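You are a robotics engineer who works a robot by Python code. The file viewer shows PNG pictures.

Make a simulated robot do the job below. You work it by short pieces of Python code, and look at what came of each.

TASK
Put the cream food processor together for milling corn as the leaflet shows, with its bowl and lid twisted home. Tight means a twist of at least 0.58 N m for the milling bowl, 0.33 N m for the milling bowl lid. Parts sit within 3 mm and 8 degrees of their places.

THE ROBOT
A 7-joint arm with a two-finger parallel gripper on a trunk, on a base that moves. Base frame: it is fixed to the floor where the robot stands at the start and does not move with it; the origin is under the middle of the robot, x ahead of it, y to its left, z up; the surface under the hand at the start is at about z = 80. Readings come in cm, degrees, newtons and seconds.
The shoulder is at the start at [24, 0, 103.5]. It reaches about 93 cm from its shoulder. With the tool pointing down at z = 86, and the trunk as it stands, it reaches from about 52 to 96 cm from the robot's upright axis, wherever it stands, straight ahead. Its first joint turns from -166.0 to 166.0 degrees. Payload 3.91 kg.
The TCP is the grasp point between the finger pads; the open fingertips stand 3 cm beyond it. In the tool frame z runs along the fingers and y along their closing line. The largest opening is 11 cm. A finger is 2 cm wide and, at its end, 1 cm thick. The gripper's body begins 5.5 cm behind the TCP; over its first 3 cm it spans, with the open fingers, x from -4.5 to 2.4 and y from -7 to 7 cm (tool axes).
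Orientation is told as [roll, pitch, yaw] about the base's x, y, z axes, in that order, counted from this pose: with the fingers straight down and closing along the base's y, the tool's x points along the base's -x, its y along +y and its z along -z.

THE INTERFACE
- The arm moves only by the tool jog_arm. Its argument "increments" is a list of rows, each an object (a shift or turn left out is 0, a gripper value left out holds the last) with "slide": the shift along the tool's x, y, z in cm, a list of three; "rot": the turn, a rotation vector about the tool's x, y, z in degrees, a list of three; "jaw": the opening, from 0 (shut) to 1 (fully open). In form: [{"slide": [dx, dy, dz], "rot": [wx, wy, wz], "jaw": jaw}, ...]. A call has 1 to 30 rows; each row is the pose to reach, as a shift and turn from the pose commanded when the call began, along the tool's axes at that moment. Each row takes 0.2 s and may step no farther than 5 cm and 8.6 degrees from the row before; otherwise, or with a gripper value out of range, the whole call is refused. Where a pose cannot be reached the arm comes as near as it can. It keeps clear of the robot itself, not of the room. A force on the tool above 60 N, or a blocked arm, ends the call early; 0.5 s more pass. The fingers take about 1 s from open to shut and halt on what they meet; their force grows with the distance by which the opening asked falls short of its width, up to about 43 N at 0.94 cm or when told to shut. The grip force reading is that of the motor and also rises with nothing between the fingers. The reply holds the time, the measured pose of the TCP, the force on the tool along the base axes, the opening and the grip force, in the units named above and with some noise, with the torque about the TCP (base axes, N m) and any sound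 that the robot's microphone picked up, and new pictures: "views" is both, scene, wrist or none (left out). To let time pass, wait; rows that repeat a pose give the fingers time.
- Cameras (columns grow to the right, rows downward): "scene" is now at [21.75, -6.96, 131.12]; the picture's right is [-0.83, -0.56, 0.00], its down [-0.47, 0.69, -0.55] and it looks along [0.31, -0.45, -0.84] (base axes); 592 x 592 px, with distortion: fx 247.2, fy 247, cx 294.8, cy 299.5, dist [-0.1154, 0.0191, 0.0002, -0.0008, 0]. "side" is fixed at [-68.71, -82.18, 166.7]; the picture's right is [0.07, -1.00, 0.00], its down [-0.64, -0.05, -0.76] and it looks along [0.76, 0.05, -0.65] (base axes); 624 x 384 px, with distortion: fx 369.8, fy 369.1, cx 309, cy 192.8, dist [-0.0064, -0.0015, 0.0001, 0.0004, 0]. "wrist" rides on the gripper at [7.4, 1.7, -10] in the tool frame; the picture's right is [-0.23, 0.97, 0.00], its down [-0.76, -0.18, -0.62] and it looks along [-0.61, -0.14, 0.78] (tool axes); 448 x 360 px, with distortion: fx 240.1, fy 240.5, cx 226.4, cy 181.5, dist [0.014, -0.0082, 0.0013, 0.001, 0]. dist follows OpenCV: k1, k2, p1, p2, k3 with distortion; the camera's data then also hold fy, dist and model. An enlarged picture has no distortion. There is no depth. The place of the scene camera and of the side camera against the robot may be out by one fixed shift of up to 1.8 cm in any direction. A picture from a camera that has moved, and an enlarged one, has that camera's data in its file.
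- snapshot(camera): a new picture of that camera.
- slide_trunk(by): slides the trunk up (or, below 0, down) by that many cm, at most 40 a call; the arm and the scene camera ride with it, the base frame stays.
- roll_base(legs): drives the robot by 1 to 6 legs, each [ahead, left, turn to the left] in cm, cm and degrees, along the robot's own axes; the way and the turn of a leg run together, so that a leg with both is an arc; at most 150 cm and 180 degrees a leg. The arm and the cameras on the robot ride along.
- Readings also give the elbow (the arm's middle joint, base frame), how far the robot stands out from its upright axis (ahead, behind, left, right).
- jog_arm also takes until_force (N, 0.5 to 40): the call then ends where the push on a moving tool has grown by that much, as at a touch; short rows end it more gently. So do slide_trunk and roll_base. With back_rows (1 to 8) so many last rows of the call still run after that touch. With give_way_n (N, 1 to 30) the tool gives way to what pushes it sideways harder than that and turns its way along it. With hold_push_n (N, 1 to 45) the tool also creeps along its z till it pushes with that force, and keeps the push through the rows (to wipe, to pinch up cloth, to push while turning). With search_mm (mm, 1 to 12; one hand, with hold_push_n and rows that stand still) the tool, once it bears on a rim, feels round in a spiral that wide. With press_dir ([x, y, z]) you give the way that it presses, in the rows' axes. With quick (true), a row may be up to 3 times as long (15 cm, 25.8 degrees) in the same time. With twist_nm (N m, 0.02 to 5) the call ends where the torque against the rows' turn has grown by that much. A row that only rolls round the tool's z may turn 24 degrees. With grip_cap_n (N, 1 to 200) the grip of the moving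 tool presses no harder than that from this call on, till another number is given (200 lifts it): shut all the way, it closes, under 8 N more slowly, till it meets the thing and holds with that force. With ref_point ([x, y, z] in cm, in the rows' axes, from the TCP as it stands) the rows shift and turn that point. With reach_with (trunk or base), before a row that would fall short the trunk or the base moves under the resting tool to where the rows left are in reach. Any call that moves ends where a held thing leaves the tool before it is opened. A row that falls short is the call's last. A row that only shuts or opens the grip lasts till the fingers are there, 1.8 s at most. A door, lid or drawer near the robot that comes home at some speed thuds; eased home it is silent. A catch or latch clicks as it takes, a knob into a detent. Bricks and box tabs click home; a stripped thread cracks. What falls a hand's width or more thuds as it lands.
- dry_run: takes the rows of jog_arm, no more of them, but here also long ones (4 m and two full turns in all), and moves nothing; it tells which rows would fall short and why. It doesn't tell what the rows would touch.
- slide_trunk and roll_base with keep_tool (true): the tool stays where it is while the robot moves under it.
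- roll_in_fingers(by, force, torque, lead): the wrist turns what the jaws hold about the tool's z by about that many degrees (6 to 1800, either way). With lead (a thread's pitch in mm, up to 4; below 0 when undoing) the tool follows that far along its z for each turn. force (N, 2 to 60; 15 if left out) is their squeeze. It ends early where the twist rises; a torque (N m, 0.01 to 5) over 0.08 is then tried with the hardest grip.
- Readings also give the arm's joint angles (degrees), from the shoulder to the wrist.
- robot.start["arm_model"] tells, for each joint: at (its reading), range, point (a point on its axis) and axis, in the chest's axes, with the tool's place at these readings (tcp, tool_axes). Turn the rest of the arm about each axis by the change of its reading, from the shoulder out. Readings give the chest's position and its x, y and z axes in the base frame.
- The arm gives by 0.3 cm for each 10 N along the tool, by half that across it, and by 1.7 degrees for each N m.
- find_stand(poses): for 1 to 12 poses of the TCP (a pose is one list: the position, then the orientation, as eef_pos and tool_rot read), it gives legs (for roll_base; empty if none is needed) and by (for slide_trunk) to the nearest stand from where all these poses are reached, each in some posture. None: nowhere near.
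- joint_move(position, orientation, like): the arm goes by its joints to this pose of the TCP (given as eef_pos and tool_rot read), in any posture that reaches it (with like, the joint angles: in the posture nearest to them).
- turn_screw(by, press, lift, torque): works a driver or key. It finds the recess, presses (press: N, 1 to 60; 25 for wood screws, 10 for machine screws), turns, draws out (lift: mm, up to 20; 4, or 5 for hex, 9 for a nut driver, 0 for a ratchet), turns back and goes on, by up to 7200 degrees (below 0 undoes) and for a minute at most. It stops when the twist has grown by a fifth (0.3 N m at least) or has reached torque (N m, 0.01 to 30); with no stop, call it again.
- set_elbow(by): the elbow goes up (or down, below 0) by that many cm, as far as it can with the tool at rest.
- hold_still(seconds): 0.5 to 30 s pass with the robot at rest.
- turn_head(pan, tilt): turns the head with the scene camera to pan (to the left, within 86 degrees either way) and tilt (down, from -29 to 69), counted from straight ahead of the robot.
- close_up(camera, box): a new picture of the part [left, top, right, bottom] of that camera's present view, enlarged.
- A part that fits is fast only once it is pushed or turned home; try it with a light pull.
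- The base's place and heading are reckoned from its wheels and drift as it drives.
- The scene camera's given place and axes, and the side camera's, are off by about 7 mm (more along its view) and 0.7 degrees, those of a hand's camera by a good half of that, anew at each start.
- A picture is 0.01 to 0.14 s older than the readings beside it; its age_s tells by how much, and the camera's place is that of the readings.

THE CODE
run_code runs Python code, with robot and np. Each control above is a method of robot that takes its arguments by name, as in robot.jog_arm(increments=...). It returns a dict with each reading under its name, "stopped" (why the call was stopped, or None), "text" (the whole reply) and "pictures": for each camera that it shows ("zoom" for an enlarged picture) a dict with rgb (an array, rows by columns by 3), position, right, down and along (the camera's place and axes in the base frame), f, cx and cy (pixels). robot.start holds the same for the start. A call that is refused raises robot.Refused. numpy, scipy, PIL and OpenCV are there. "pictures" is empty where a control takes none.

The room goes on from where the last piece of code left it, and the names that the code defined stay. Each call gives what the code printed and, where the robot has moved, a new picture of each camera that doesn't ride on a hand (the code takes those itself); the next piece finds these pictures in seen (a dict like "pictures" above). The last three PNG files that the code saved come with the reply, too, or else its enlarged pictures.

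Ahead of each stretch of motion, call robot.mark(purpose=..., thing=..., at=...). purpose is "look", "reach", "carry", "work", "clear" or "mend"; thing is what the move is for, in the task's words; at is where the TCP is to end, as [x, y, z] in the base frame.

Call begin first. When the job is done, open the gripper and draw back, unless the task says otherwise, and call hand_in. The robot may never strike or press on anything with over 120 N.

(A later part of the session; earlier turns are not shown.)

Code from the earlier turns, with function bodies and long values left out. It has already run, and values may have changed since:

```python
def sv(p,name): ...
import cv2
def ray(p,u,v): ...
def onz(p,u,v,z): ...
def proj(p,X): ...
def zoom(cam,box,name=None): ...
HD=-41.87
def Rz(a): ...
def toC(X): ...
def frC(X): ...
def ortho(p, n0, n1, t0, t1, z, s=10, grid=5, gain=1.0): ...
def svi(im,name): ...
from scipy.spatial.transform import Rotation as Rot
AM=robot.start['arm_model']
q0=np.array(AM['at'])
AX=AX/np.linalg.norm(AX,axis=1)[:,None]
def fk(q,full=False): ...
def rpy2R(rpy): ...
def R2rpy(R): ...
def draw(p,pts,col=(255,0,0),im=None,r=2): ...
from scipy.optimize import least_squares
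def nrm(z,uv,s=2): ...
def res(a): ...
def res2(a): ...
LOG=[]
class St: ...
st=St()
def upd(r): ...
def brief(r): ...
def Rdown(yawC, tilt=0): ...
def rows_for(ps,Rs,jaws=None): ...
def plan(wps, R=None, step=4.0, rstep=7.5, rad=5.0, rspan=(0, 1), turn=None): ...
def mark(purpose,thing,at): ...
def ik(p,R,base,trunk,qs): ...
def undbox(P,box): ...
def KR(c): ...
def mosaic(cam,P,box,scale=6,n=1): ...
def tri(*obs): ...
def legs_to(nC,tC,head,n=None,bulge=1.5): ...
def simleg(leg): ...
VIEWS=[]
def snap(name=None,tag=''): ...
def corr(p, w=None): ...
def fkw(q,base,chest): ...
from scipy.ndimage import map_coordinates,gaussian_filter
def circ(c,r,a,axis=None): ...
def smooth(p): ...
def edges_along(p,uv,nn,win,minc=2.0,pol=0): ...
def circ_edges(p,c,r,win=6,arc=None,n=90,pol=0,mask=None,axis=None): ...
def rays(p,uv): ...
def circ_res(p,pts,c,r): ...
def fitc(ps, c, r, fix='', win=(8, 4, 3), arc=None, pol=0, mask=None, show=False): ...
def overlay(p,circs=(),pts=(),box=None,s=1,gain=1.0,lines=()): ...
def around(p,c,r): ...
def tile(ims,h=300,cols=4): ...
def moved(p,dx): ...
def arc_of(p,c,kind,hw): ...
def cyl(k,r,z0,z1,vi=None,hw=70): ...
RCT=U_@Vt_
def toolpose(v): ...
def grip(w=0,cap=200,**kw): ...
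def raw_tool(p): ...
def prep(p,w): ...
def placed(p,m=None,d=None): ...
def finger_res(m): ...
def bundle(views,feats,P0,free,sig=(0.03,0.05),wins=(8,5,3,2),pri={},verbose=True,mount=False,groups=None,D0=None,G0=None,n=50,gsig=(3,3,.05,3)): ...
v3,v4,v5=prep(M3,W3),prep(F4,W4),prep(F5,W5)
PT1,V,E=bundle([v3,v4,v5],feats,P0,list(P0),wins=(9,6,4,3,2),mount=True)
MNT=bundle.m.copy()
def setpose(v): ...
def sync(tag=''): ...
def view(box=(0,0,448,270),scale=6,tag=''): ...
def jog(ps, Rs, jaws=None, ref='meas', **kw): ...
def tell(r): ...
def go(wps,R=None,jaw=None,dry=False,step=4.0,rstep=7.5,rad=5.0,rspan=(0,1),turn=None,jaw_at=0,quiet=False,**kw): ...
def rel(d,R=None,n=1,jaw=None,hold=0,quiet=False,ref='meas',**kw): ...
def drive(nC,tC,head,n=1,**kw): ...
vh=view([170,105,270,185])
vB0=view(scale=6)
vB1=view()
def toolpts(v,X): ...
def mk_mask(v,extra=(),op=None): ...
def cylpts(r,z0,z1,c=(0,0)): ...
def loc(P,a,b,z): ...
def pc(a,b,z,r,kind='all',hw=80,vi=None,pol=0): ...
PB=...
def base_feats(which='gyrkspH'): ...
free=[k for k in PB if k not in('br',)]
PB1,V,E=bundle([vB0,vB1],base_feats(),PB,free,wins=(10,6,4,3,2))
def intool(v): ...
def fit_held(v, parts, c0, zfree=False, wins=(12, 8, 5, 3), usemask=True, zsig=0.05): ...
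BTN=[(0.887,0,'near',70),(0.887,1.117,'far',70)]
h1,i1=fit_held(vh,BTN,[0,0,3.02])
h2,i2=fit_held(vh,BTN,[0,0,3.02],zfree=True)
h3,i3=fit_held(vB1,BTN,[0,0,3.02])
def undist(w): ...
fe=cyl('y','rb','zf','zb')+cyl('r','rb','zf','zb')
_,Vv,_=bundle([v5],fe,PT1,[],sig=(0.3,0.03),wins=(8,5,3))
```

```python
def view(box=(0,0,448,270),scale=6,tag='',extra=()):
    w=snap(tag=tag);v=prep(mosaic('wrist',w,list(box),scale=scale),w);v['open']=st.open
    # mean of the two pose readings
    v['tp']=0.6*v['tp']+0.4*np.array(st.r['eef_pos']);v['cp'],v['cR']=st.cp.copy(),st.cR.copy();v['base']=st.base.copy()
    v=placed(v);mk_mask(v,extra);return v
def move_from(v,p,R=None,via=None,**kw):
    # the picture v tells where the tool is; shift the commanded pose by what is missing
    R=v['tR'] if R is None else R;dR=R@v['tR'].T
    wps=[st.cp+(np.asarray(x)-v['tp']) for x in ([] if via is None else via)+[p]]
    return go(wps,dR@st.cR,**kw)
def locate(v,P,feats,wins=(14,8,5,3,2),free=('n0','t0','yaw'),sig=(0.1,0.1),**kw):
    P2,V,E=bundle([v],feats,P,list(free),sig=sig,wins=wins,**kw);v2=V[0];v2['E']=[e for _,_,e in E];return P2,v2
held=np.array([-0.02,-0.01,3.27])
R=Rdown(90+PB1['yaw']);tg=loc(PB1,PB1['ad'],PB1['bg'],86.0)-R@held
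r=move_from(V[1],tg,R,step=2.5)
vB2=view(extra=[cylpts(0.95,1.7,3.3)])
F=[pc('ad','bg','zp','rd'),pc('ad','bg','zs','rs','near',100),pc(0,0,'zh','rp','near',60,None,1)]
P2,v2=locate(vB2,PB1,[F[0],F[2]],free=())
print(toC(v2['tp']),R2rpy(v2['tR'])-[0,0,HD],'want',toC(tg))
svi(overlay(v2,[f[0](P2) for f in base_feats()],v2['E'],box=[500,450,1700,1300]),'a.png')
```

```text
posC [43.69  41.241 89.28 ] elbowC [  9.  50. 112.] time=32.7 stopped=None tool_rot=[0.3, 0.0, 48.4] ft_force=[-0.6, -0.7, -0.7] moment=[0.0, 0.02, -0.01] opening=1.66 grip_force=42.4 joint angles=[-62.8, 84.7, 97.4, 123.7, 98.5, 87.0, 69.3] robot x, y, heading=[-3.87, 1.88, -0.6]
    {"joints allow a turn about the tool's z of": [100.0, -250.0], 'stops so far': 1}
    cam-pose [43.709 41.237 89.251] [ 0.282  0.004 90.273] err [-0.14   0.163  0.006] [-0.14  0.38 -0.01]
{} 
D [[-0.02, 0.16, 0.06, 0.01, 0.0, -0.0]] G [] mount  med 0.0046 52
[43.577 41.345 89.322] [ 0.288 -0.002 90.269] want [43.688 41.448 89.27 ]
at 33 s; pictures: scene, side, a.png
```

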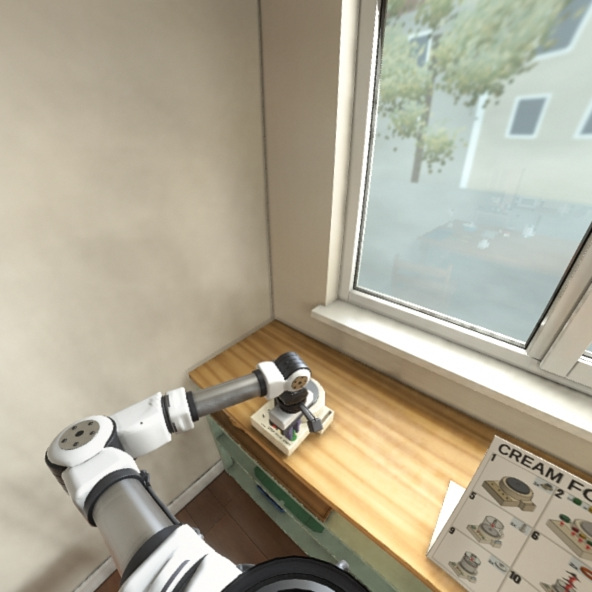

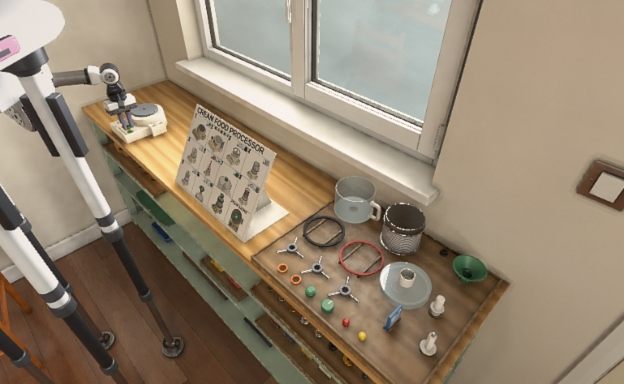

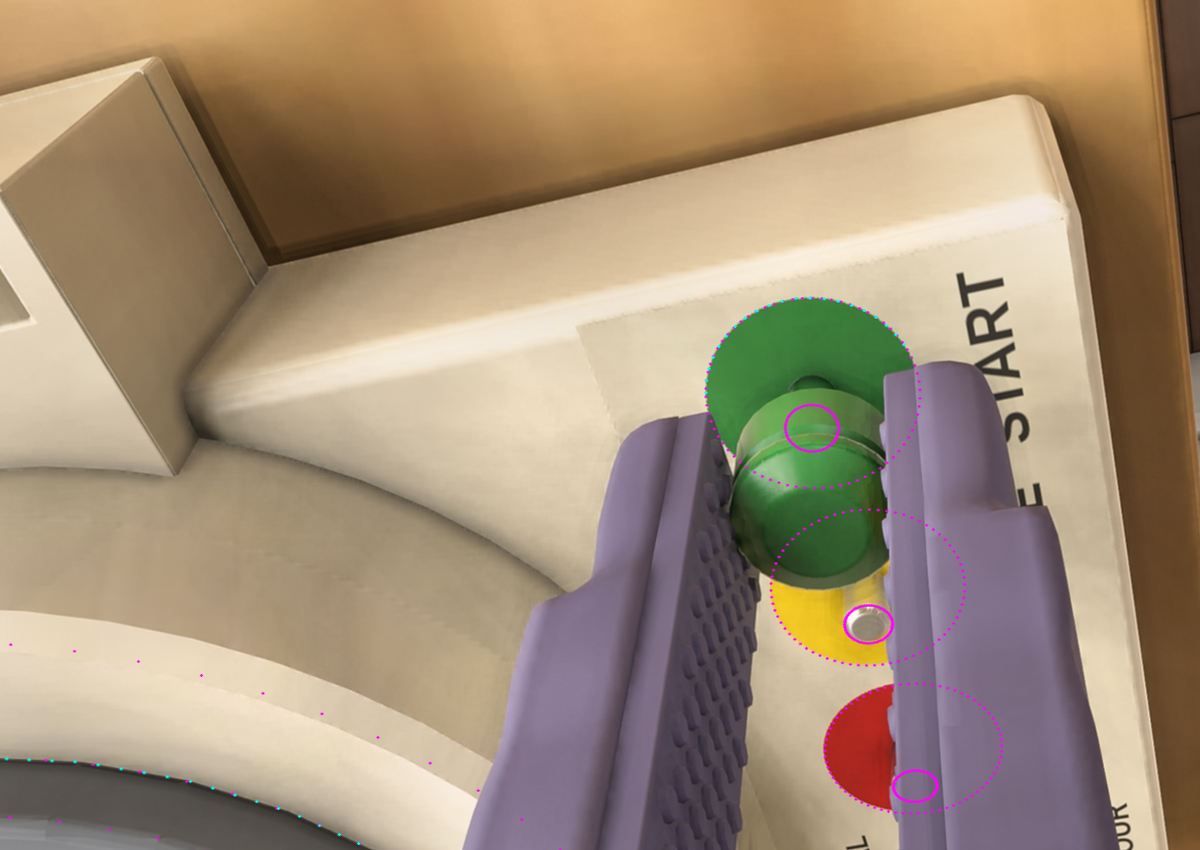

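```python
free=[k for k in PB if k not in('br',)]
PB2,V,E=bundle([vB0,vB1,vB2],base_feats('gyrksp'),PB1,[k for k in free if k not in('rh','zh2')],sig=(0.08,0.08),wins=(8,5,3,2))
v2=V[2];R=v2['tR'];tg=loc(PB2,PB2['ad'],PB2['bg'],PB2['zs']+0.3)-R@held
print(toC(v2['tp']),toC(tg))
def push(d0,depth,force,stepz=0.12,dirv=(0,0,-1),R=None,**kw):
    # first the shift d0 (base axes), then on along dirv in short rows
    st.p,st.R=st.cp.copy(),st.cR.copy();R=st.R if R is None else R
    n0=max(1,int(np.ceil(np.linalg.norm(d0)/0.5)));ps=[st.p+np.asarray(d0)*(i+1)/n0 for i in range(n0)]
    n=min(30-n0,int(np.ceil(depth/stepz)));ps+=[ps[-1]+np.array(dirv)*depth*(i+1)/n for i in range(n)]
    r=jog(ps,[R]*len(ps),ref='cmd',until_force=force,**kw);tell(r);return r
mark('work','green button',loc(PB2,PB2['ad'],PB2['bg'],PB2['zp'])-R@held)
r=push(tg-v2['tp'],1.8,18)
print(r['text'])
vB3=view(extra=[cylpts(0.95,1.7,3.3)])
P3,v3_=locate(vB3,PB2,base_feats('gyrp'),free=());print(toC(v3_['tp']),'foot',toC(v3_['tp']+v3_['tR']@held),PB2['zp'])
svi(overlay(v3_,[f[0](P3) for f in base_feats()],v3_['E'],box=[900,600,1700,1300]),'a.png')
```

```text
{'n0': 54.092, 't0': 47.34, 'yaw': 0.431, 'ad': -10.393, 'bg': -5.8, 'by': -2.904, 'rd': 1.253, 'zp': 84.288, 'rs': 0.301, 'zs': 85.001, 'ak': -11.055, 'bk': 4.463, 'rsh': 0.378, 'zsh': 89.748, 'rp': 5.579, 'zpl': 88.729, 'zh': 87.845} 
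D [[0.07, -0.1, -0.07, -0.06, -0.07, 0.04], [-0.04, -0.01, 0.03, -0.04, 0.02, -0.04], [-0.03, 0.11, 0.04, 0.01, -0.01, 0.01]] G [] mount  med 0.0045 844
[43.606 41.298 89.299] [43.749 41.441 88.571]
posC [43.804 41.249 87.62 ] elbowC [  9.  50. 112.] time=37.0 stopped=stopped in row 18: the force on the tool changed by as much as was asked; the commanded pose now lies on the row's line, as far along as the tool got tool_rot=[0.1, 0.1, 48.3] ft_force=[-3.8, 0.8, 2.8] moment=[0.05, 0.08, 0.02] opening=1.66 grip_force=43.0 joint angles=[-62.4, 83.8, 99.5, 122.7, 100.3, 85.6, 69.7] robot x, y, heading=[-3.88, 1.88, -0.6]
    {"joints allow a turn about the tool's z of": [100.0, -250.0], 'heard': 'snap', 'stops so far': 1, 'stopped in row 18': "the force on the tool changed by as much as was asked; the commanded pose now lies on the row's line, as far along as the tool got"}
    cam-pose [43.827 41.361 87.661] [ 0.263 -0.149 90.143] err [0. 0. 0.] [0. 0. 0.]
time: 37.0
eef_pos: [60.15, 1.48, 87.62]
tool_rot: [0.1, 0.1, 48.3]
ft_force: [-3.8, 0.8, 2.8]
moment: [0.05, 0.08, 0.02]
opening: 1.66
grip_force: 43.0
joint angles: [-62.4, 83.8, 99.5, 122.7, 100.3, 85.6, 69.7]
elbow: [40.37, 31.4, 111.54]
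joints allow a turn about the tool's z of: [100.0, -250.0]
trunk travel left (down, up): [-67.6, 0.7]
robot x, y, heading: [-3.88, 1.88, -0.6]
stands out: [69.7, 34.0, 36.5, 34.0]
chest position: [10.39, 1.86, 116.08]
chest axes: [[0.9999, -0.0135, 0.0005], [0.0135, 0.9999, -0.0001], [-0.0005, 0.0001, 1.0]]
head pan, tilt: [0.0, 30.0]
heard: snap
stops so far: 1
stopped in row 18: the force on the tool changed by as much as was asked; the commanded pose now lies on the row's line, as far along as the tool got
{} 
D [[0.04, 0.12, 0.01, -0.04, -0.01, 0.05]] G [] mount  med 0.0036 80
[43.769 41.429 87.655] foot [43.766 41.456 84.385] 84.28803653642376
at 37 s; pictures: scene, side, a.png
```

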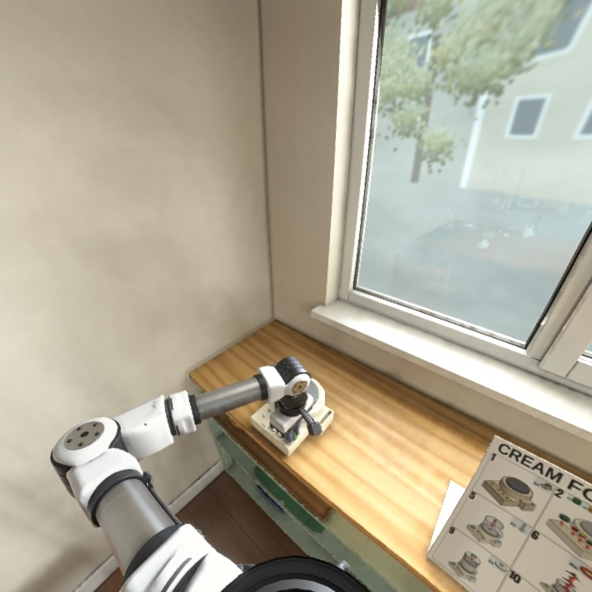

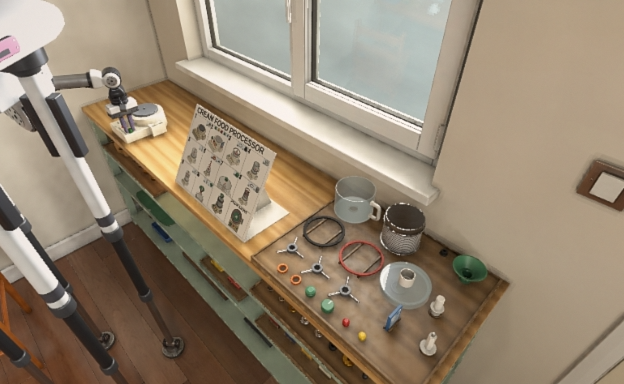

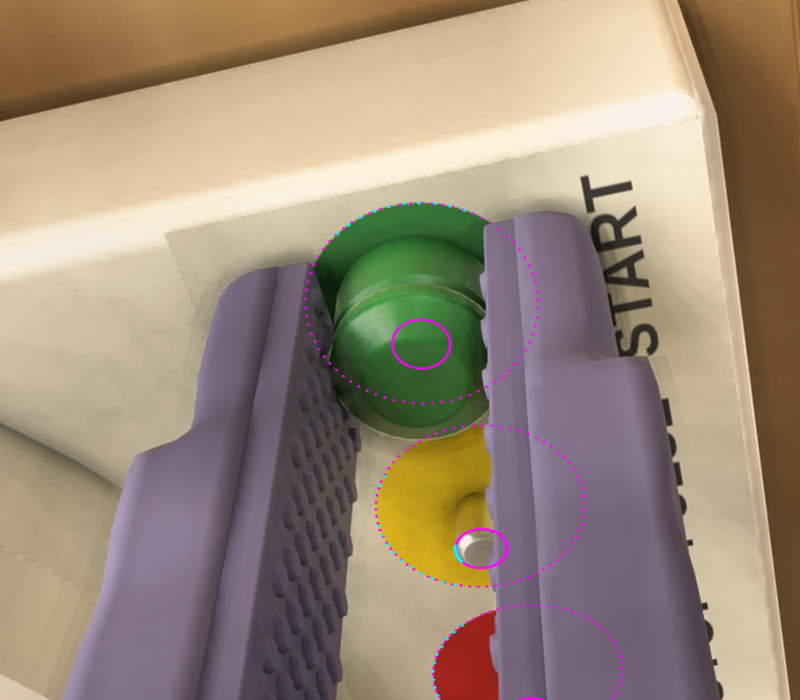

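```python
def go(wps,R=None,jaw=None,dry=False,step=4.0,rstep=7.5,rad=5.0,rspan=(0,1),turn=None,jaw_at=0,quiet=False,pre_jaw=None,**kw):
    if np.ndim(wps)==1: wps=[wps]
    p_,R_=st.p,st.R;st.p,st.R=st.cp.copy(),st.cR.copy()
    ps,Rs=plan(wps,R,step,rstep,rad,rspan,turn);ps=list(ps)
    jaws=[(jaw/11. if (jaw is not None and i>=jaw_at*len(ps)) else None) for i in range(len(ps))]
    if pre_jaw is not None: ps=[st.p]+ps;Rs=[st.R]+Rs;jaws=[pre_jaw/11.]+jaws
    if dry:
        r=robot.dry_run(increments=rows_for(ps[:30],Rs[:30]));print(len(ps),'rows:',r['text']);st.p,st.R=p_,R_;return r
    for i in range(0,len(ps),30):
        r=jog(ps[i:i+30],Rs[i:i+30],jaws[i:i+30],ref='cmd',**kw)
        if r['stopped']: break
    if not quiet: tell(r)
    return r
def brief(r):
    print('t=%s'%r['time'],'posC',toC(r['eef_pos']).round(2),'elb',toC(r['elbow']).round(0),'F_C',toC(r['ft_force']).round(1),'M_C',toC(r['moment']).round(2),'open',r['opening'],'grip',r['grip_force'],'q',np.round(r['joint angles']).astype(int).tolist(),'trunk',r['trunk travel left (down, up)'][1])
    known={'time','stopped','tool_rot','ft_force','moment','opening','grip_force','joint angles','robot x, y, heading','eef_pos','elbow','text','pictures','trunk travel left (down, up)','stands out','chest position','chest axes','head pan, tilt','stops so far',"joints allow a turn about the tool's z of"}
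    ex={k:v for k,v in r.items() if k not in known}
    if r['stopped'] or ex: print('   STOP:' if r['stopped'] else '   ',r['stopped'] or '',{k:v for k,v in ex.items() if not k.startswith('stopped in')})
def grip(w=0,cap=200,**kw):
    r=jog([st.cp],[st.cR],[w/11],ref='cmd',grip_cap_n=cap,**kw);tell(r);return r
def coarse(v,P,feats,rng=3.0,stp=0.1,yaws=(0,)):
    k=v['f']/480;im=cv2.resize(v['rgb'],None,fx=1/k,fy=1/k,interpolation=cv2.INTER_AREA).astype(np.float32);im=gaussian_filter(im,(1.2,1.2,0))
    m=cv2.resize(v['_m'],im.shape[1::-1],interpolation=cv2.INTER_NEAREST);m=cv2.dilate(m,np.ones((5,5),np.uint8))
    gy,gx=np.gradient(im,axis=(0,1));gx[m>0]=0;gy[m>0]=0;best=(-1,)
    for yw in yaws:
        Q=dict(P);Q['yaw']=P['yaw']+yw;X=[];X2=[]
        for ft in feats:
            c,r_=ft[0](Q);a=arc_of(v,c,ft[1],ft[2]);a=np.linspace(*(a or (0,360)),int(np.clip(r_*14,10,40)));X.append(circ(c,r_,a));X2.append(circ(c,r_,a+1))
        X=np.vstack(X);tn=proj(v,np.vstack(X2))-proj(v,X);tn/=np.linalg.norm(tn,axis=1)[:,None]
        g=np.arange(-rng,rng+.01,stp)
        for dn in g:
            off=frC(np.stack([np.full_like(g,dn),g,0*g],1));uv=((proj(v,(X[None]+off[:,None]).reshape(-1,3))+.5)/k-.5).round().astype(int)
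            ok=(uv[:,0]>=0)&(uv[:,0]<im.shape[1])&(uv[:,1]>=0)&(uv[:,1]<im.shape[0]);uv[~ok]=0
            T_=np.tile(tn,(len(g),1));s=np.linalg.norm(gx[uv[:,1],uv[:,0]]*T_[:,1:]-gy[uv[:,1],uv[:,0]]*T_[:,:1],axis=1)*ok
            s=np.sqrt(s).reshape(len(g),-1).mean(1);j=s.argmax()
            if s[j]>best[0]: best=(s[j],dn,g[j],yw)
    Q=dict(P);Q['n0']+=best[1];Q['t0']+=best[2];Q['yaw']+=best[3];print('coarse',np.round(best,2));return Q
PIV=np.array([55.,-72])
PT=dict(n0=55.,t0=-72.,yaw=0.,rb=.89,zf=80.9,zb=82.02,rk=1.687,zk=82.4,rc=1.39,zc=82.28)
for k in 'gyrkc': PT[k+'a']=PT1[k+'n']-55;PT[k+'b']=PT1[k+'t']+72
PJ=AM['point'];PTJ=np.array(PJ)
def fk(q,full=False):
    R=np.eye(3);p=np.zeros(3);pts=[]
    for i in range(7):
        pts.append(R@PTJ[i]+p);Ri=Rot.from_rotvec(AX[i]*np.radians(q[i]-q0[i])).as_matrix()
        p=p+R@(PTJ[i]-Ri@PTJ[i]);R=R@Ri
    tcp=R@np.array(AM['tcp'])+p; Rt=R@np.array(AM['tool_axes']).T
    return (tcp,Rt,np.array(pts)) if full else (tcp,Rt)
def tcyl(k,r,z0,z1,vi=None): return [pc(k+'a',k+'b',z0,r,'near',70,vi),pc(k+'a',k+'b',z1,r,'far',70,vi)]
TF=dict(g=tcyl('g','rb','zf','zb'),y=tcyl('y','rb','zf','zb'),r=tcyl('r','rb','zf','zb'),k=tcyl('k','rk','zf','zk'),c=tcyl('c','rc','zf','zc'))
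def tfeats(keys): return [f for k in keys for f in TF[k]]
BV=[[vB0,vB1,vB2]]
mark('clear','green button',frC([46,43,113]))
r=go([st.cp+[0,0,8],frC([46,43.5,113])],Rdown(90),pre_jaw=3.2)
vchk=view();svi(overlay(vchk,box=[600,150,1700,900]),'a.png')
mark('reach','yellow button',frC([45.5,-84,84.3]))
print(simleg(legs_to(-3,-34.5,-87,n=1)[0]).max())
r=drive(-3,-34.5,-87)
vA=view();svi(overlay(vA,[f[0](PT) for f in tfeats('yrkc')],s=0.5),'b.png')
```

```text
t=39.9 posC [ 46.05  43.42 112.87] elb [ 11.  49. 126.] F_C [ 0.4 -0.9 -0.3] M_C [ 0.01 -0.01 -0.01] open 3.18 grip 0.0 q [-59, 104, 73, 112, 70, 100, 75] trunk 0.7
    cam-pose [ 46.038  43.522 112.963] [-0.201  0.18  90.048] err [ 0.038  0.022 -0.037] [-0.27 -0.03  0.05]
3.0
t=44.2 posC [ 45.37 -80.76 112.88] elb [ 49. -46. 126.] F_C [ 0.9 -1.   0.6] M_C [-0.01  0.03  0.  ] open 3.18 grip 0.1 q [-59, 104, 73, 112, 70, 100, 75] trunk 0.8
     {'cut short': 'leg 1'}
    cam-pose [ 45.487 -80.68  113.023] [-0.228  0.185  4.754] err [ 0.025 -0.037 -0.037] [-0.05  0.26  0.05]
baseC [ -2.344 -34.451] -86.1
at 44 s; pictures: scene, side, a.png, b.png
```

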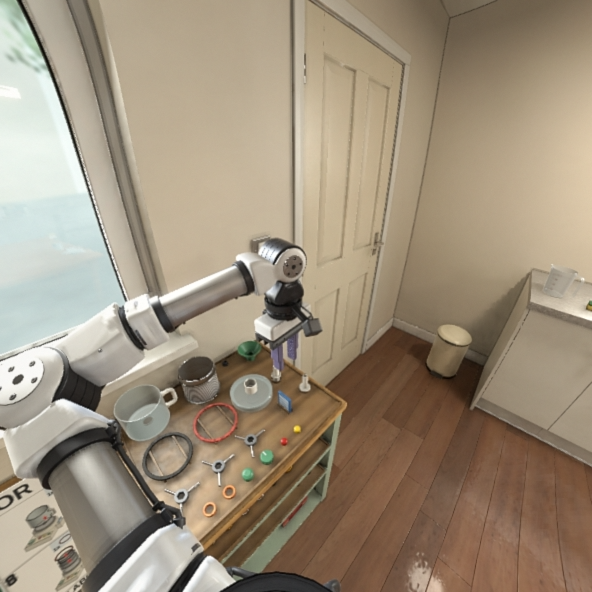

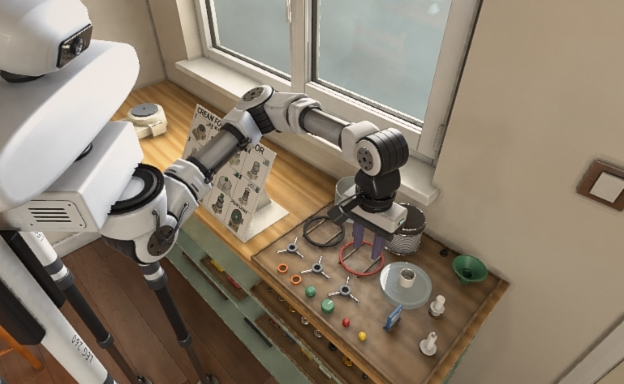

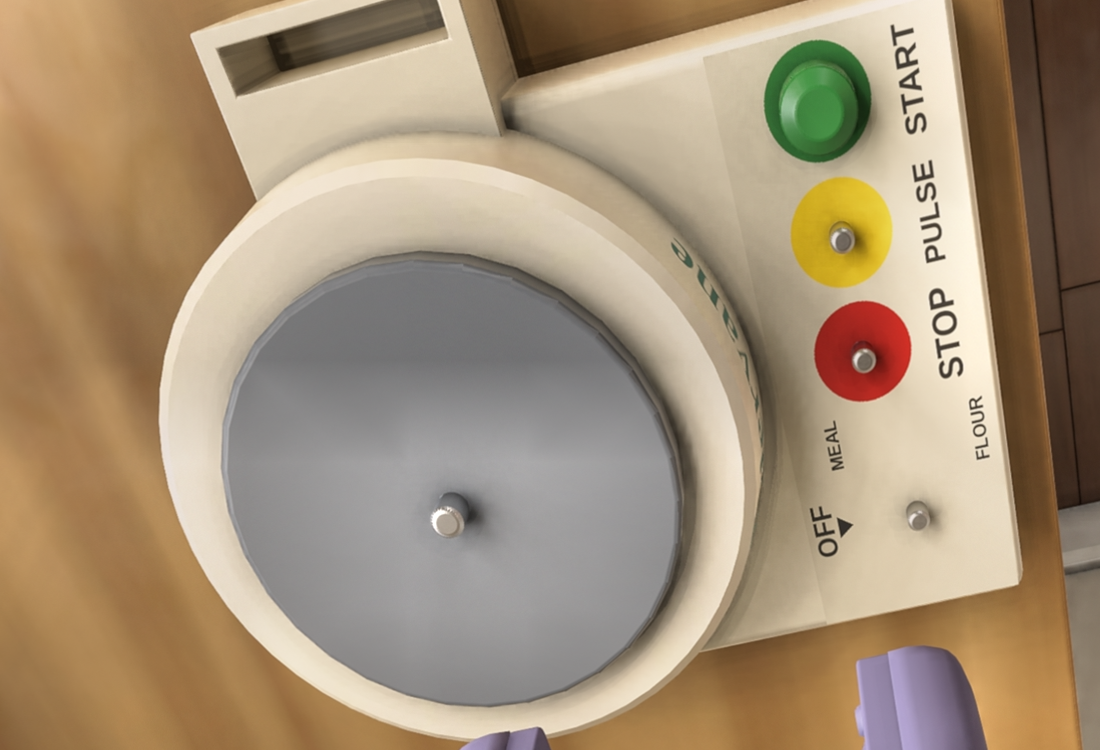

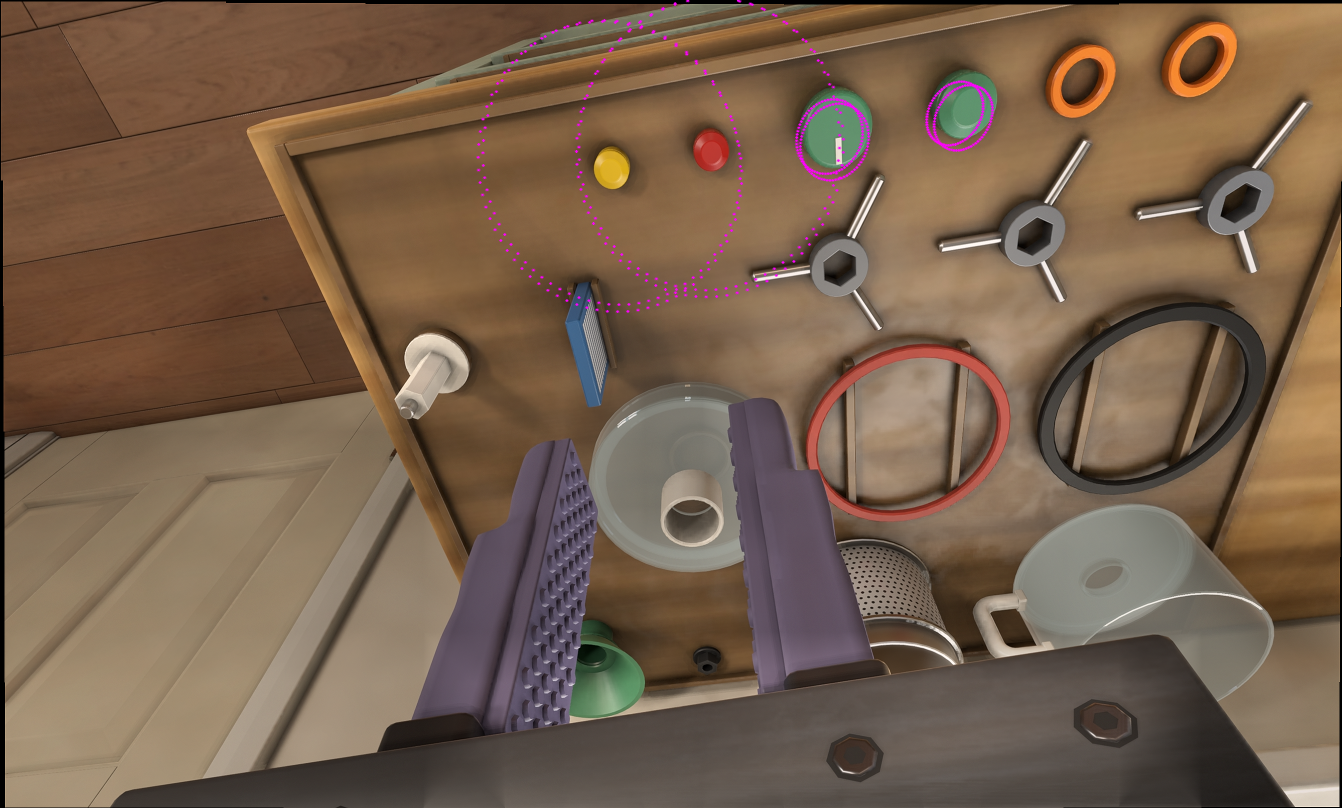

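```python
PT['Rb']=.89;PT['Rk']=1.687;PT['Rc']=1.39
TF=dict(g=tcyl('g','Rb','zf','zb'),y=tcyl('y','Rb','zf','zb'),r=tcyl('r','Rb','zf','zb'),k=tcyl('k','Rk','zf','zk'),c=tcyl('c','Rc','zf','zc'))
P=coarse(vA,PT,tfeats('yrkc'));PTn,v=locate(vA,P,tfeats('yrkc'),wins=(6,4,3,2))
def tpos(P,k,z): return loc(P,P[k+'a'],P[k+'b'],z)
R=Rdown(4)
r=move_from(v,tpos(PTn,'y',88.5),R,via=[tpos(PTn,'y',97)])
vA2=view();_,v=locate(vA2,PTn,tfeats('yrkc'),free=(),sig=(0.2,0.1));print(toC(v['tp']),toC(tpos(PTn,'y',88.5)),R2rpy(v['tR']))
svi(overlay(v,[f[0](PTn) for f in tfeats('yrkc')],s=0.5),'b.png')
```

```text
coarse [ 4.31 -0.5   0.2   0.  ]
{'n0': 54.438, 't0': -71.864, 'yaw': -0.315} 
D [[0.0, -0.0, -0.03, 0.08, -0.0, -0.0]] G [] mount  med 0.0055 393
t=46.2 posC [ 44.74 -84.16  88.34] elb [ 51. -49. 115.] F_C [-0.  -0.1 -0.3] M_C [ 0.01 -0.    0.01] open 3.18 grip 0.0 q [-54, 89, 100, 114, 95, 82, 71] trunk 0.8
    cam-pose [ 44.685 -84.114  88.509] [ 0.01  -0.303  3.765] err [-0.179 -0.418 -0.114] [-0.14  0.02 -0.19]
{} 
D [[0.16, 0.09, 0.18, 0.02, -0.03, -0.01]] G [] mount  med 0.0039 297
[ 44.762 -83.958  88.62 ] [ 44.842 -83.765  88.5  ] [  0.043  -0.316 -38.111]
at 46 s; pictures: scene, side, b.png
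```

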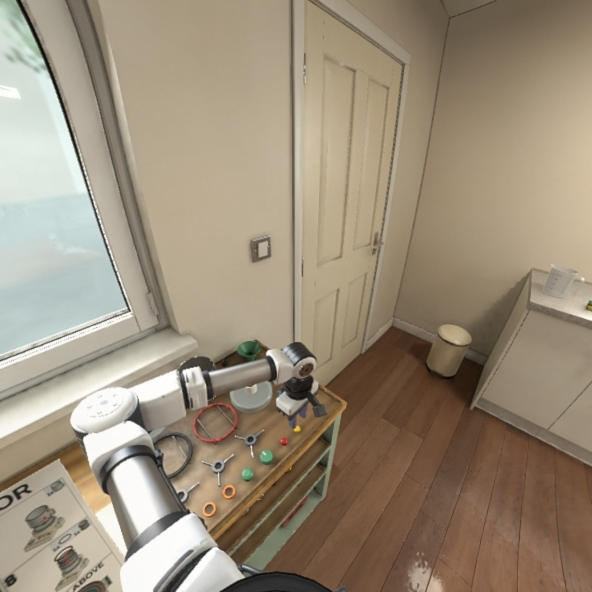

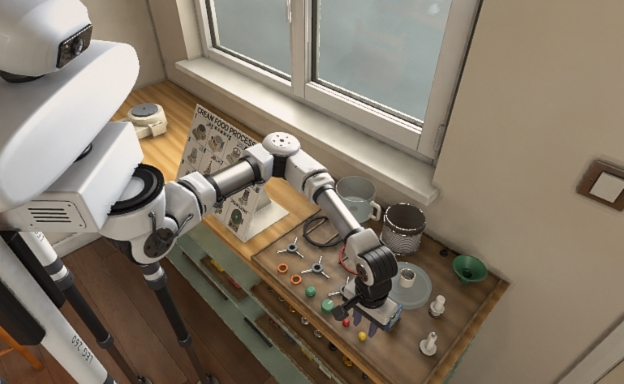

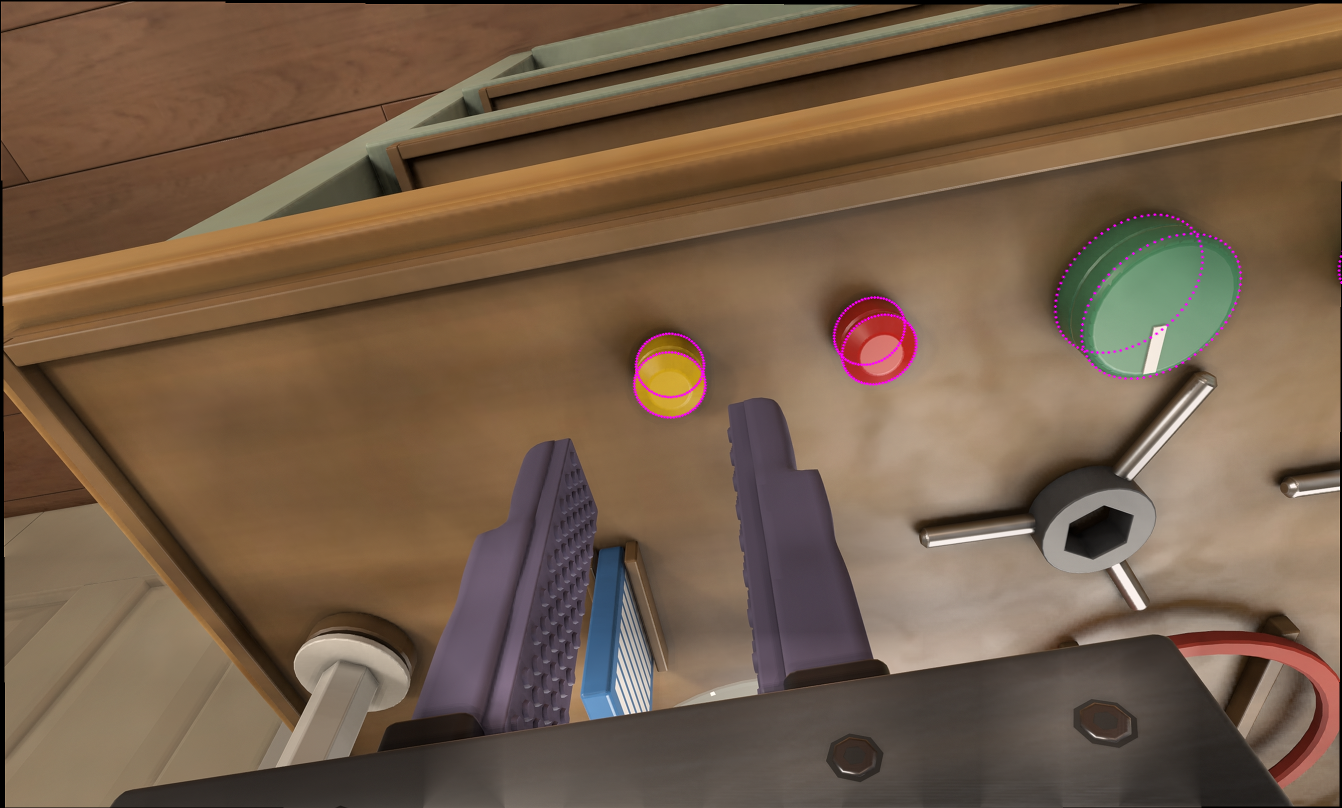

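```python
TV=[[v3,v4,v5],[vA,vA2]]
r=move_from(v,tpos(PTn,'y',PTn['zf']+3.25),R,step=1.6)
r=grip(0,cap=200)
vg=view(extra=[cylpts(0.95,1.7,3.3)]);_,v=locate(vg,PTn,tfeats('rk'),free=(),sig=(0.2,0.1));print(toC(v['tp']),'foot in tool',(tpos(PTn,'y',PTn['zf'])-v['tp'])@v['tR'])
TV[-1].append(vg)
h,im=fit_held(vg,BTN,[0,0,3.25],zfree=True);svi(im,'a.png')
```

```text
t=47.5 posC [ 44.59 -83.78  84.02] elb [ 50. -49. 112.] F_C [-0.8  0.4  0.5] M_C [ 0.02 -0.02  0.  ] open 3.18 grip 0.0 q [-54, 84, 104, 112, 100, 79, 72] trunk 0.8
    cam-pose [ 44.978 -83.795  84.052] [0.038 0.053 4.126] err [ 0.034 -0.291 -0.101] [-0.06  0.01 -0.07]
t=48.2 posC [ 44.59 -83.78  84.02] elb [ 50. -49. 112.] F_C [-0.2  0.4  0.6] M_C [ 0.02 -0.01 -0.01] open 1.7 grip 43.6 q [-54, 84, 104, 112, 100, 79, 72] trunk 0.8
     {'mean force': [-0.13, -0.1, -0.08]}
    cam-pose [ 44.979 -83.794  84.063] [0.038 0.048 4.129] err [ 0.035 -0.291 -0.091] [-0.07  0.   -0.06]
{} 
D [[0.08, 0.07, 0.13, -0.04, 0.01, 0.0]] G [] mount  med 0.0046 178
[ 44.829 -83.685  84.179] foot in tool [-0.009 -0.08   3.279]
held [-0.001 -0.008  3.253] med 0.0008 [41, 24]
at 48 s; pictures: scene, side, a.png
```

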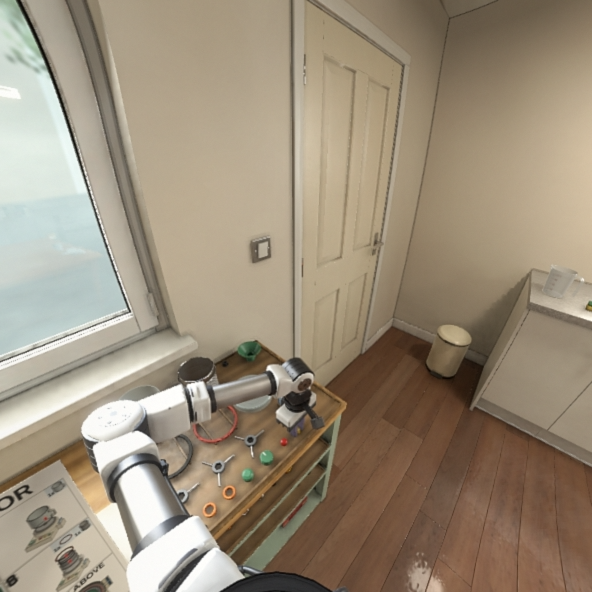

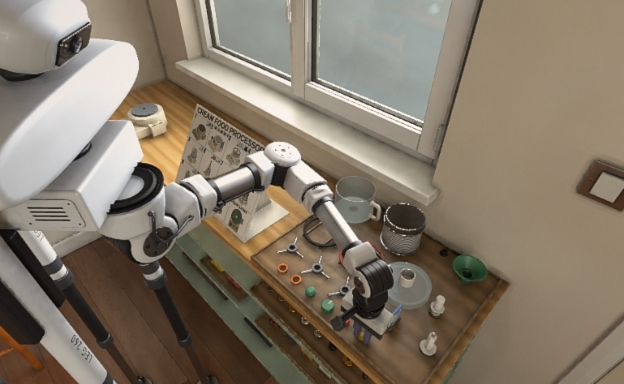

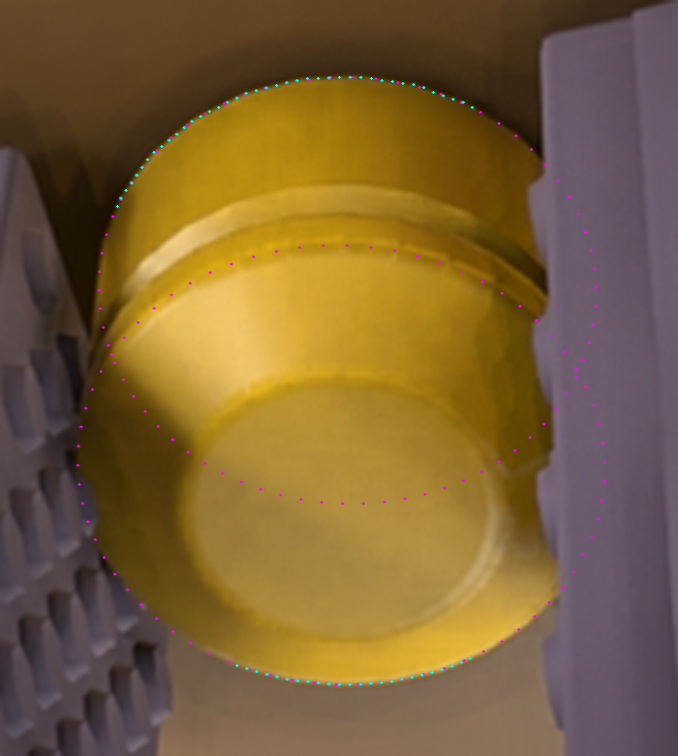

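```python
held=h.copy()
def lift_and_drive(nC,tC,head,z=112.5,dC=(0,0),R=None,up=8,**kw):
    p=st.cp.copy();top=p+frC([dC[0],dC[1],0]);top[2]=z
    r=go([p+[0,0,min(up,z-p[2]-1)],top],R,rspan=(0.25,1),**kw)
    if r['stopped']: return r
    pk=simleg(legs_to(nC,tC,head,n=1)[0]).max();print('peak n',pk)
    return drive(nC,tC,head,n=1 if pk<4.3 else 2)
mark('carry','yellow button',loc(PB2,PB2['ad'],PB2['by'],87.6))
r=lift_and_drive(-3,-2,-1,dC=(0,1.5))
HX=[cylpts(0.95,1.7,3.3)]
vB=view(extra=HX);BF=base_feats('yrksp')+[pc('ad','bg','zp','rd','near',100)]
P=coarse(vB,PB2,BF);PBn,v=locate(vB,P,BF,wins=(6,4,3,2))
h,im=fit_held(vB,BTN,held,zfree=True)
svi(overlay(v,[f[0](PBn) for f in BF],s=0.5),'b.png')
```

```text
t=50.6 posC [ 45.04 -82.24 112.39] elb [ 49. -47. 126.] F_C [-0.6  0.5  0. ] M_C [-0.01  0.02 -0.03] open 1.7 grip 42.5 q [-57, 105, 74, 110, 70, 99, 74] trunk 0.8
    cam-pose [ 45.138 -82.082 112.364] [0.052 0.038 4.111] err [ 0.193 -0.078 -0.136] [-0.06 -0.02 -0.08]
peak n 3.6
t=54.8 posC [ 49.02  40.54 112.5 ] elb [ 14.  48. 126.] F_C [ 0.9 -0.3 -0.1] M_C [ 0.    0.01 -0.02] open 1.7 grip 43.0 q [-57, 105, 74, 111, 70, 99, 74] trunk 1.0
     {'cut short': 'leg 1'}
    cam-pose [ 49.076  40.675 112.433] [ 0.149 -0.058 88.319] err [ 0.097  0.185 -0.136] [ 0.01 -0.06 -0.08]
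baseC [-3.009 -1.677] -1.9
coarse [ 4.43 -0.5  -0.1   0.  ]
{'n0': 53.569, 't0': 47.262, 'yaw': 0.649} 
D [[0.0, -0.0, -0.09, -0.1, -0.01, -0.0]] G [] mount  med 0.0054 411
held [-0.066 -0.032  3.375] med 0.0017 [41, 25]
at 55 s; pictures: scene, side, b.png
```

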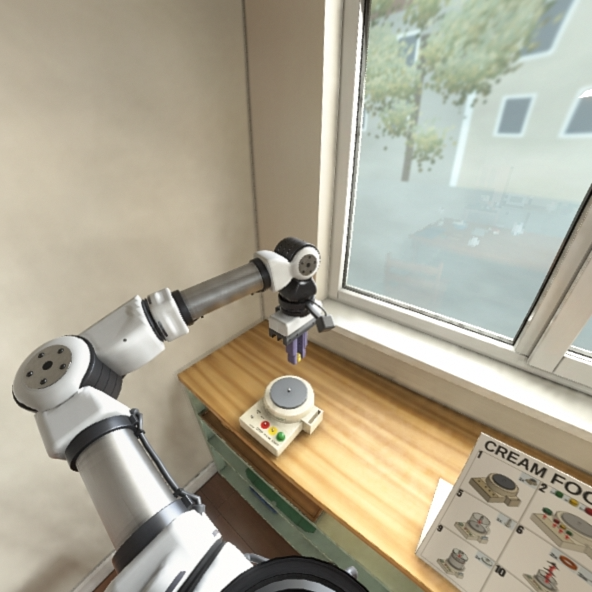

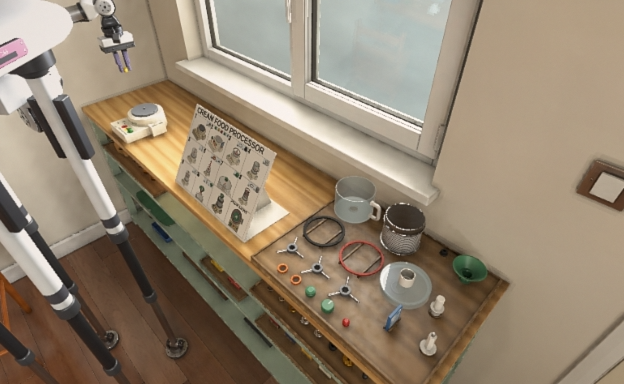

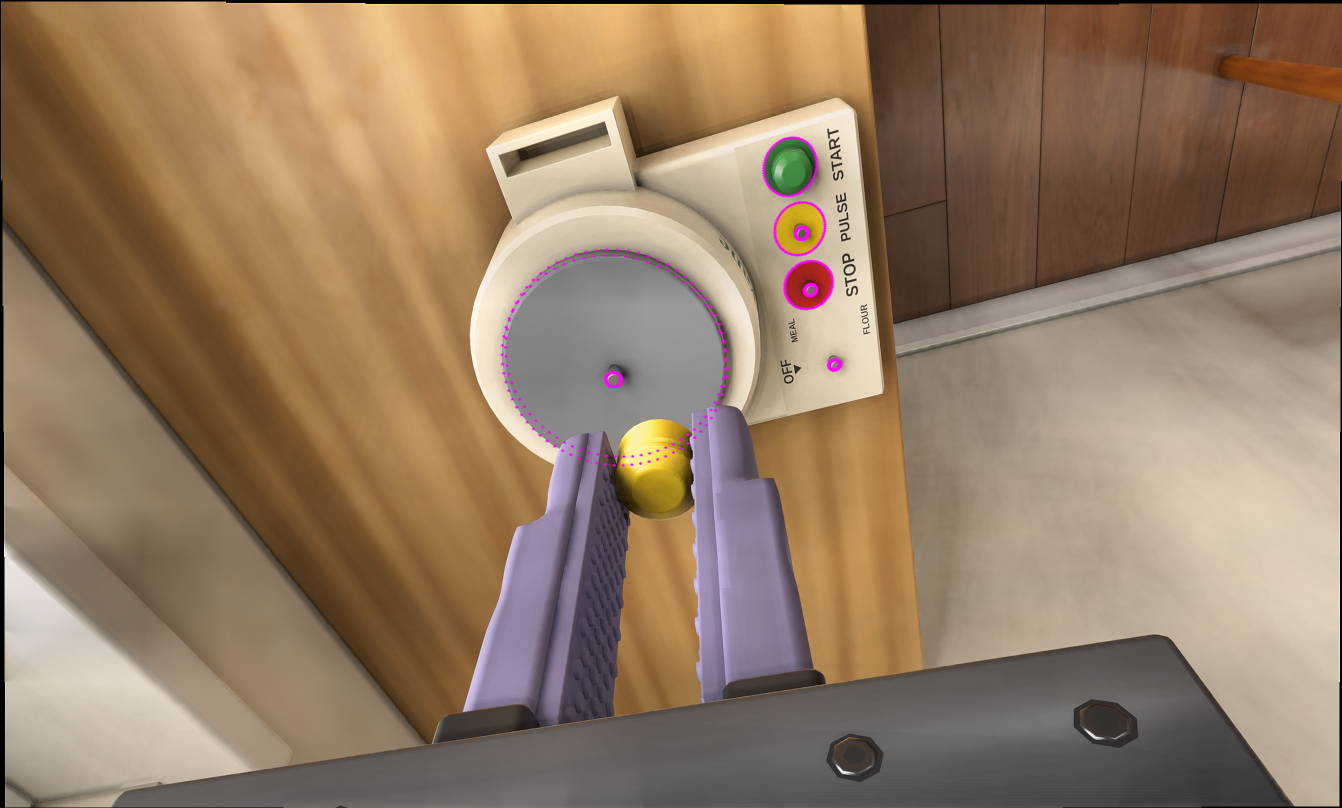

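```python
held=np.array([-0.01,-0.01,3.27]);R=Rdown(90+PBn['yaw'])
def bpos(P,k,z): return loc(P,P['ad'],P['b'+k],z)
BV.append([vB])
r=move_from(v,bpos(PBn,'y',86.4)-R@held,R,via=[bpos(PBn,'y',95)-R@held],step=3.5)
vB=view(extra=HX);BV[-1].append(vB)
def onbtn(k): return [pc('ad','b'+k,'zp',0.887,'near',70),pc('ad','b'+k,'zbt',0.887,'far',70)]
PBn['zbt']=PBn['zp']+1.13
BF=[pc('ad','bg','zp','rd','near',100),pc('ad','by','zp','rd'),pc('ad','br','zp','rd')]+base_feats('p')
_,v=locate(vB,PBn,BF,free=(),sig=(0.2,0.1),wins=(10,6,4,3,2));print(toC(v['tp']+v['tR']@held),toC(bpos(PBn,'y',86.4)))
svi(overlay(v,[f[0](PBn) for f in BF+onbtn('g')],v['E'],box=[500,350,1700,1300]),'a.png')
```

```text
t=56.8 posC [43.15 44.1  89.48] elb [  8.  49. 114.] F_C [-0.8 -0.5 -1. ] M_C [ 0.03  0.01 -0.02] open 1.7 grip 42.9 q [-68, 89, 98, 120, 95, 84, 77] trunk 1.0
    cam-pose [43.257 44.303 89.594] [ 0.188  0.08  90.321] err [ 0.133  0.203 -0.275] [-0.02  0.11 -0.41]
{} 
D [[-0.08, 0.01, 0.01, -0.06, -0.04, 0.06]] G [] mount  med 0.0034 133
[43.151 44.184 86.291] [43.209 44.24  86.4  ]
at 57 s; pictures: scene, side, a.png
```

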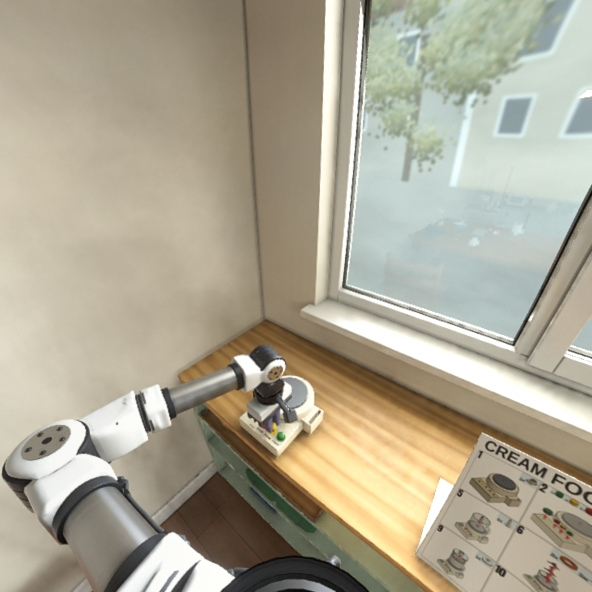

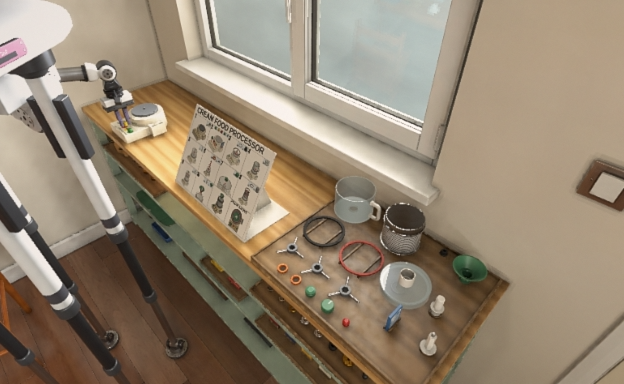

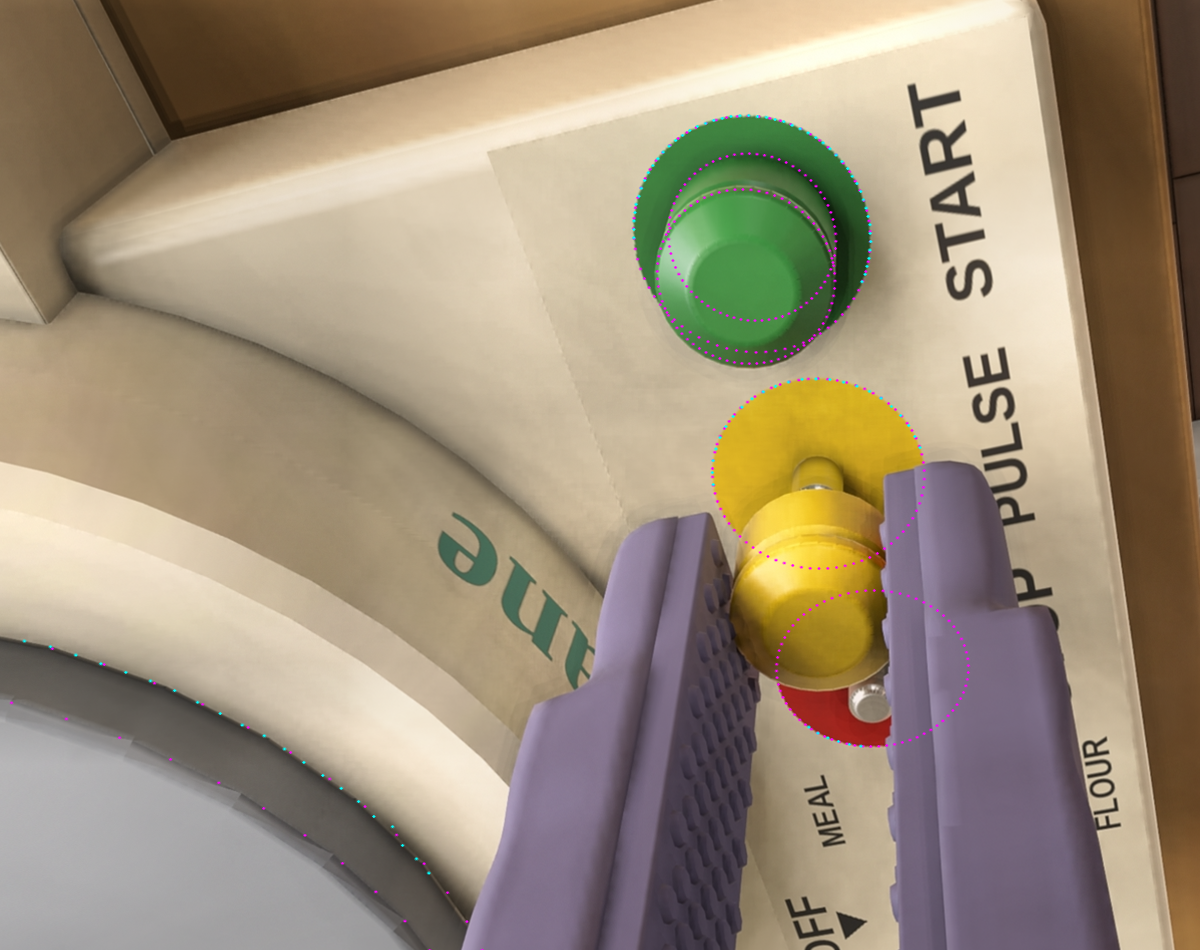

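```python
mark('work','yellow button',bpos(PBn,'y',PBn['zp'])-R@held)
r=push(bpos(PBn,'y',PBn['zs']+0.25)-v['tR']@held-v['tp'],1.8,18,stepz=0.15)
vB=view(extra=HX);BV[-1].append(vB)
_,v=locate(vB,PBn,BF,free=(),sig=(0.2,0.1),wins=(10,6,4,3,2));print(toC(v['tp']+v['tR']@held),toC(bpos(PBn,'y',PBn['zp'])))
Fh=[(lambda P:(loc(P,0,0,P['zp']),P['rb0']),'near',45,None,0)];P=dict(PBn);P['rb0']=7.65
P,_,E=bundle([v],Fh,P,['rb0'],sig=(0.001,0.001),wins=(12,6,3))
svi(overlay(v,[f[0](P) for f in BF+onbtn('g')+onbtn('y')+Fh],v['E'],box=[500,350,1700,1300]),'a.png')
```

```text
t=60.6 posC [43.28 44.08 87.62] elb [  8.  49. 113.] F_C [-3.1 -0.4  3.4] M_C [-0.03  0.09 -0.07] open 1.7 grip 42.6 q [-67, 88, 100, 119, 97, 82, 76] trunk 1.0
   STOP: stopped in row 15: the force on the tool changed by as much as was asked; the commanded pose now lies on the row's line, as far along as the tool got {'heard': 'snap'}
    cam-pose [43.244 44.29  87.698] [ 0.13   0.138 90.827] err [0. 0. 0.] [0. 0. 0.]
{} 
D [[0.01, 0.04, -0.01, 0.02, -0.01, -0.01]] G [] mount  med 0.0031 108
[43.242 44.242 84.383] [43.209 44.24  84.288]
{'rb0': 7.598} 
D [[0.0, -0.0, 0.0, -0.0, -0.0, -0.0]] G [] mount  med 0.0033 28
at 61 s; pictures: scene, side, a.png
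```

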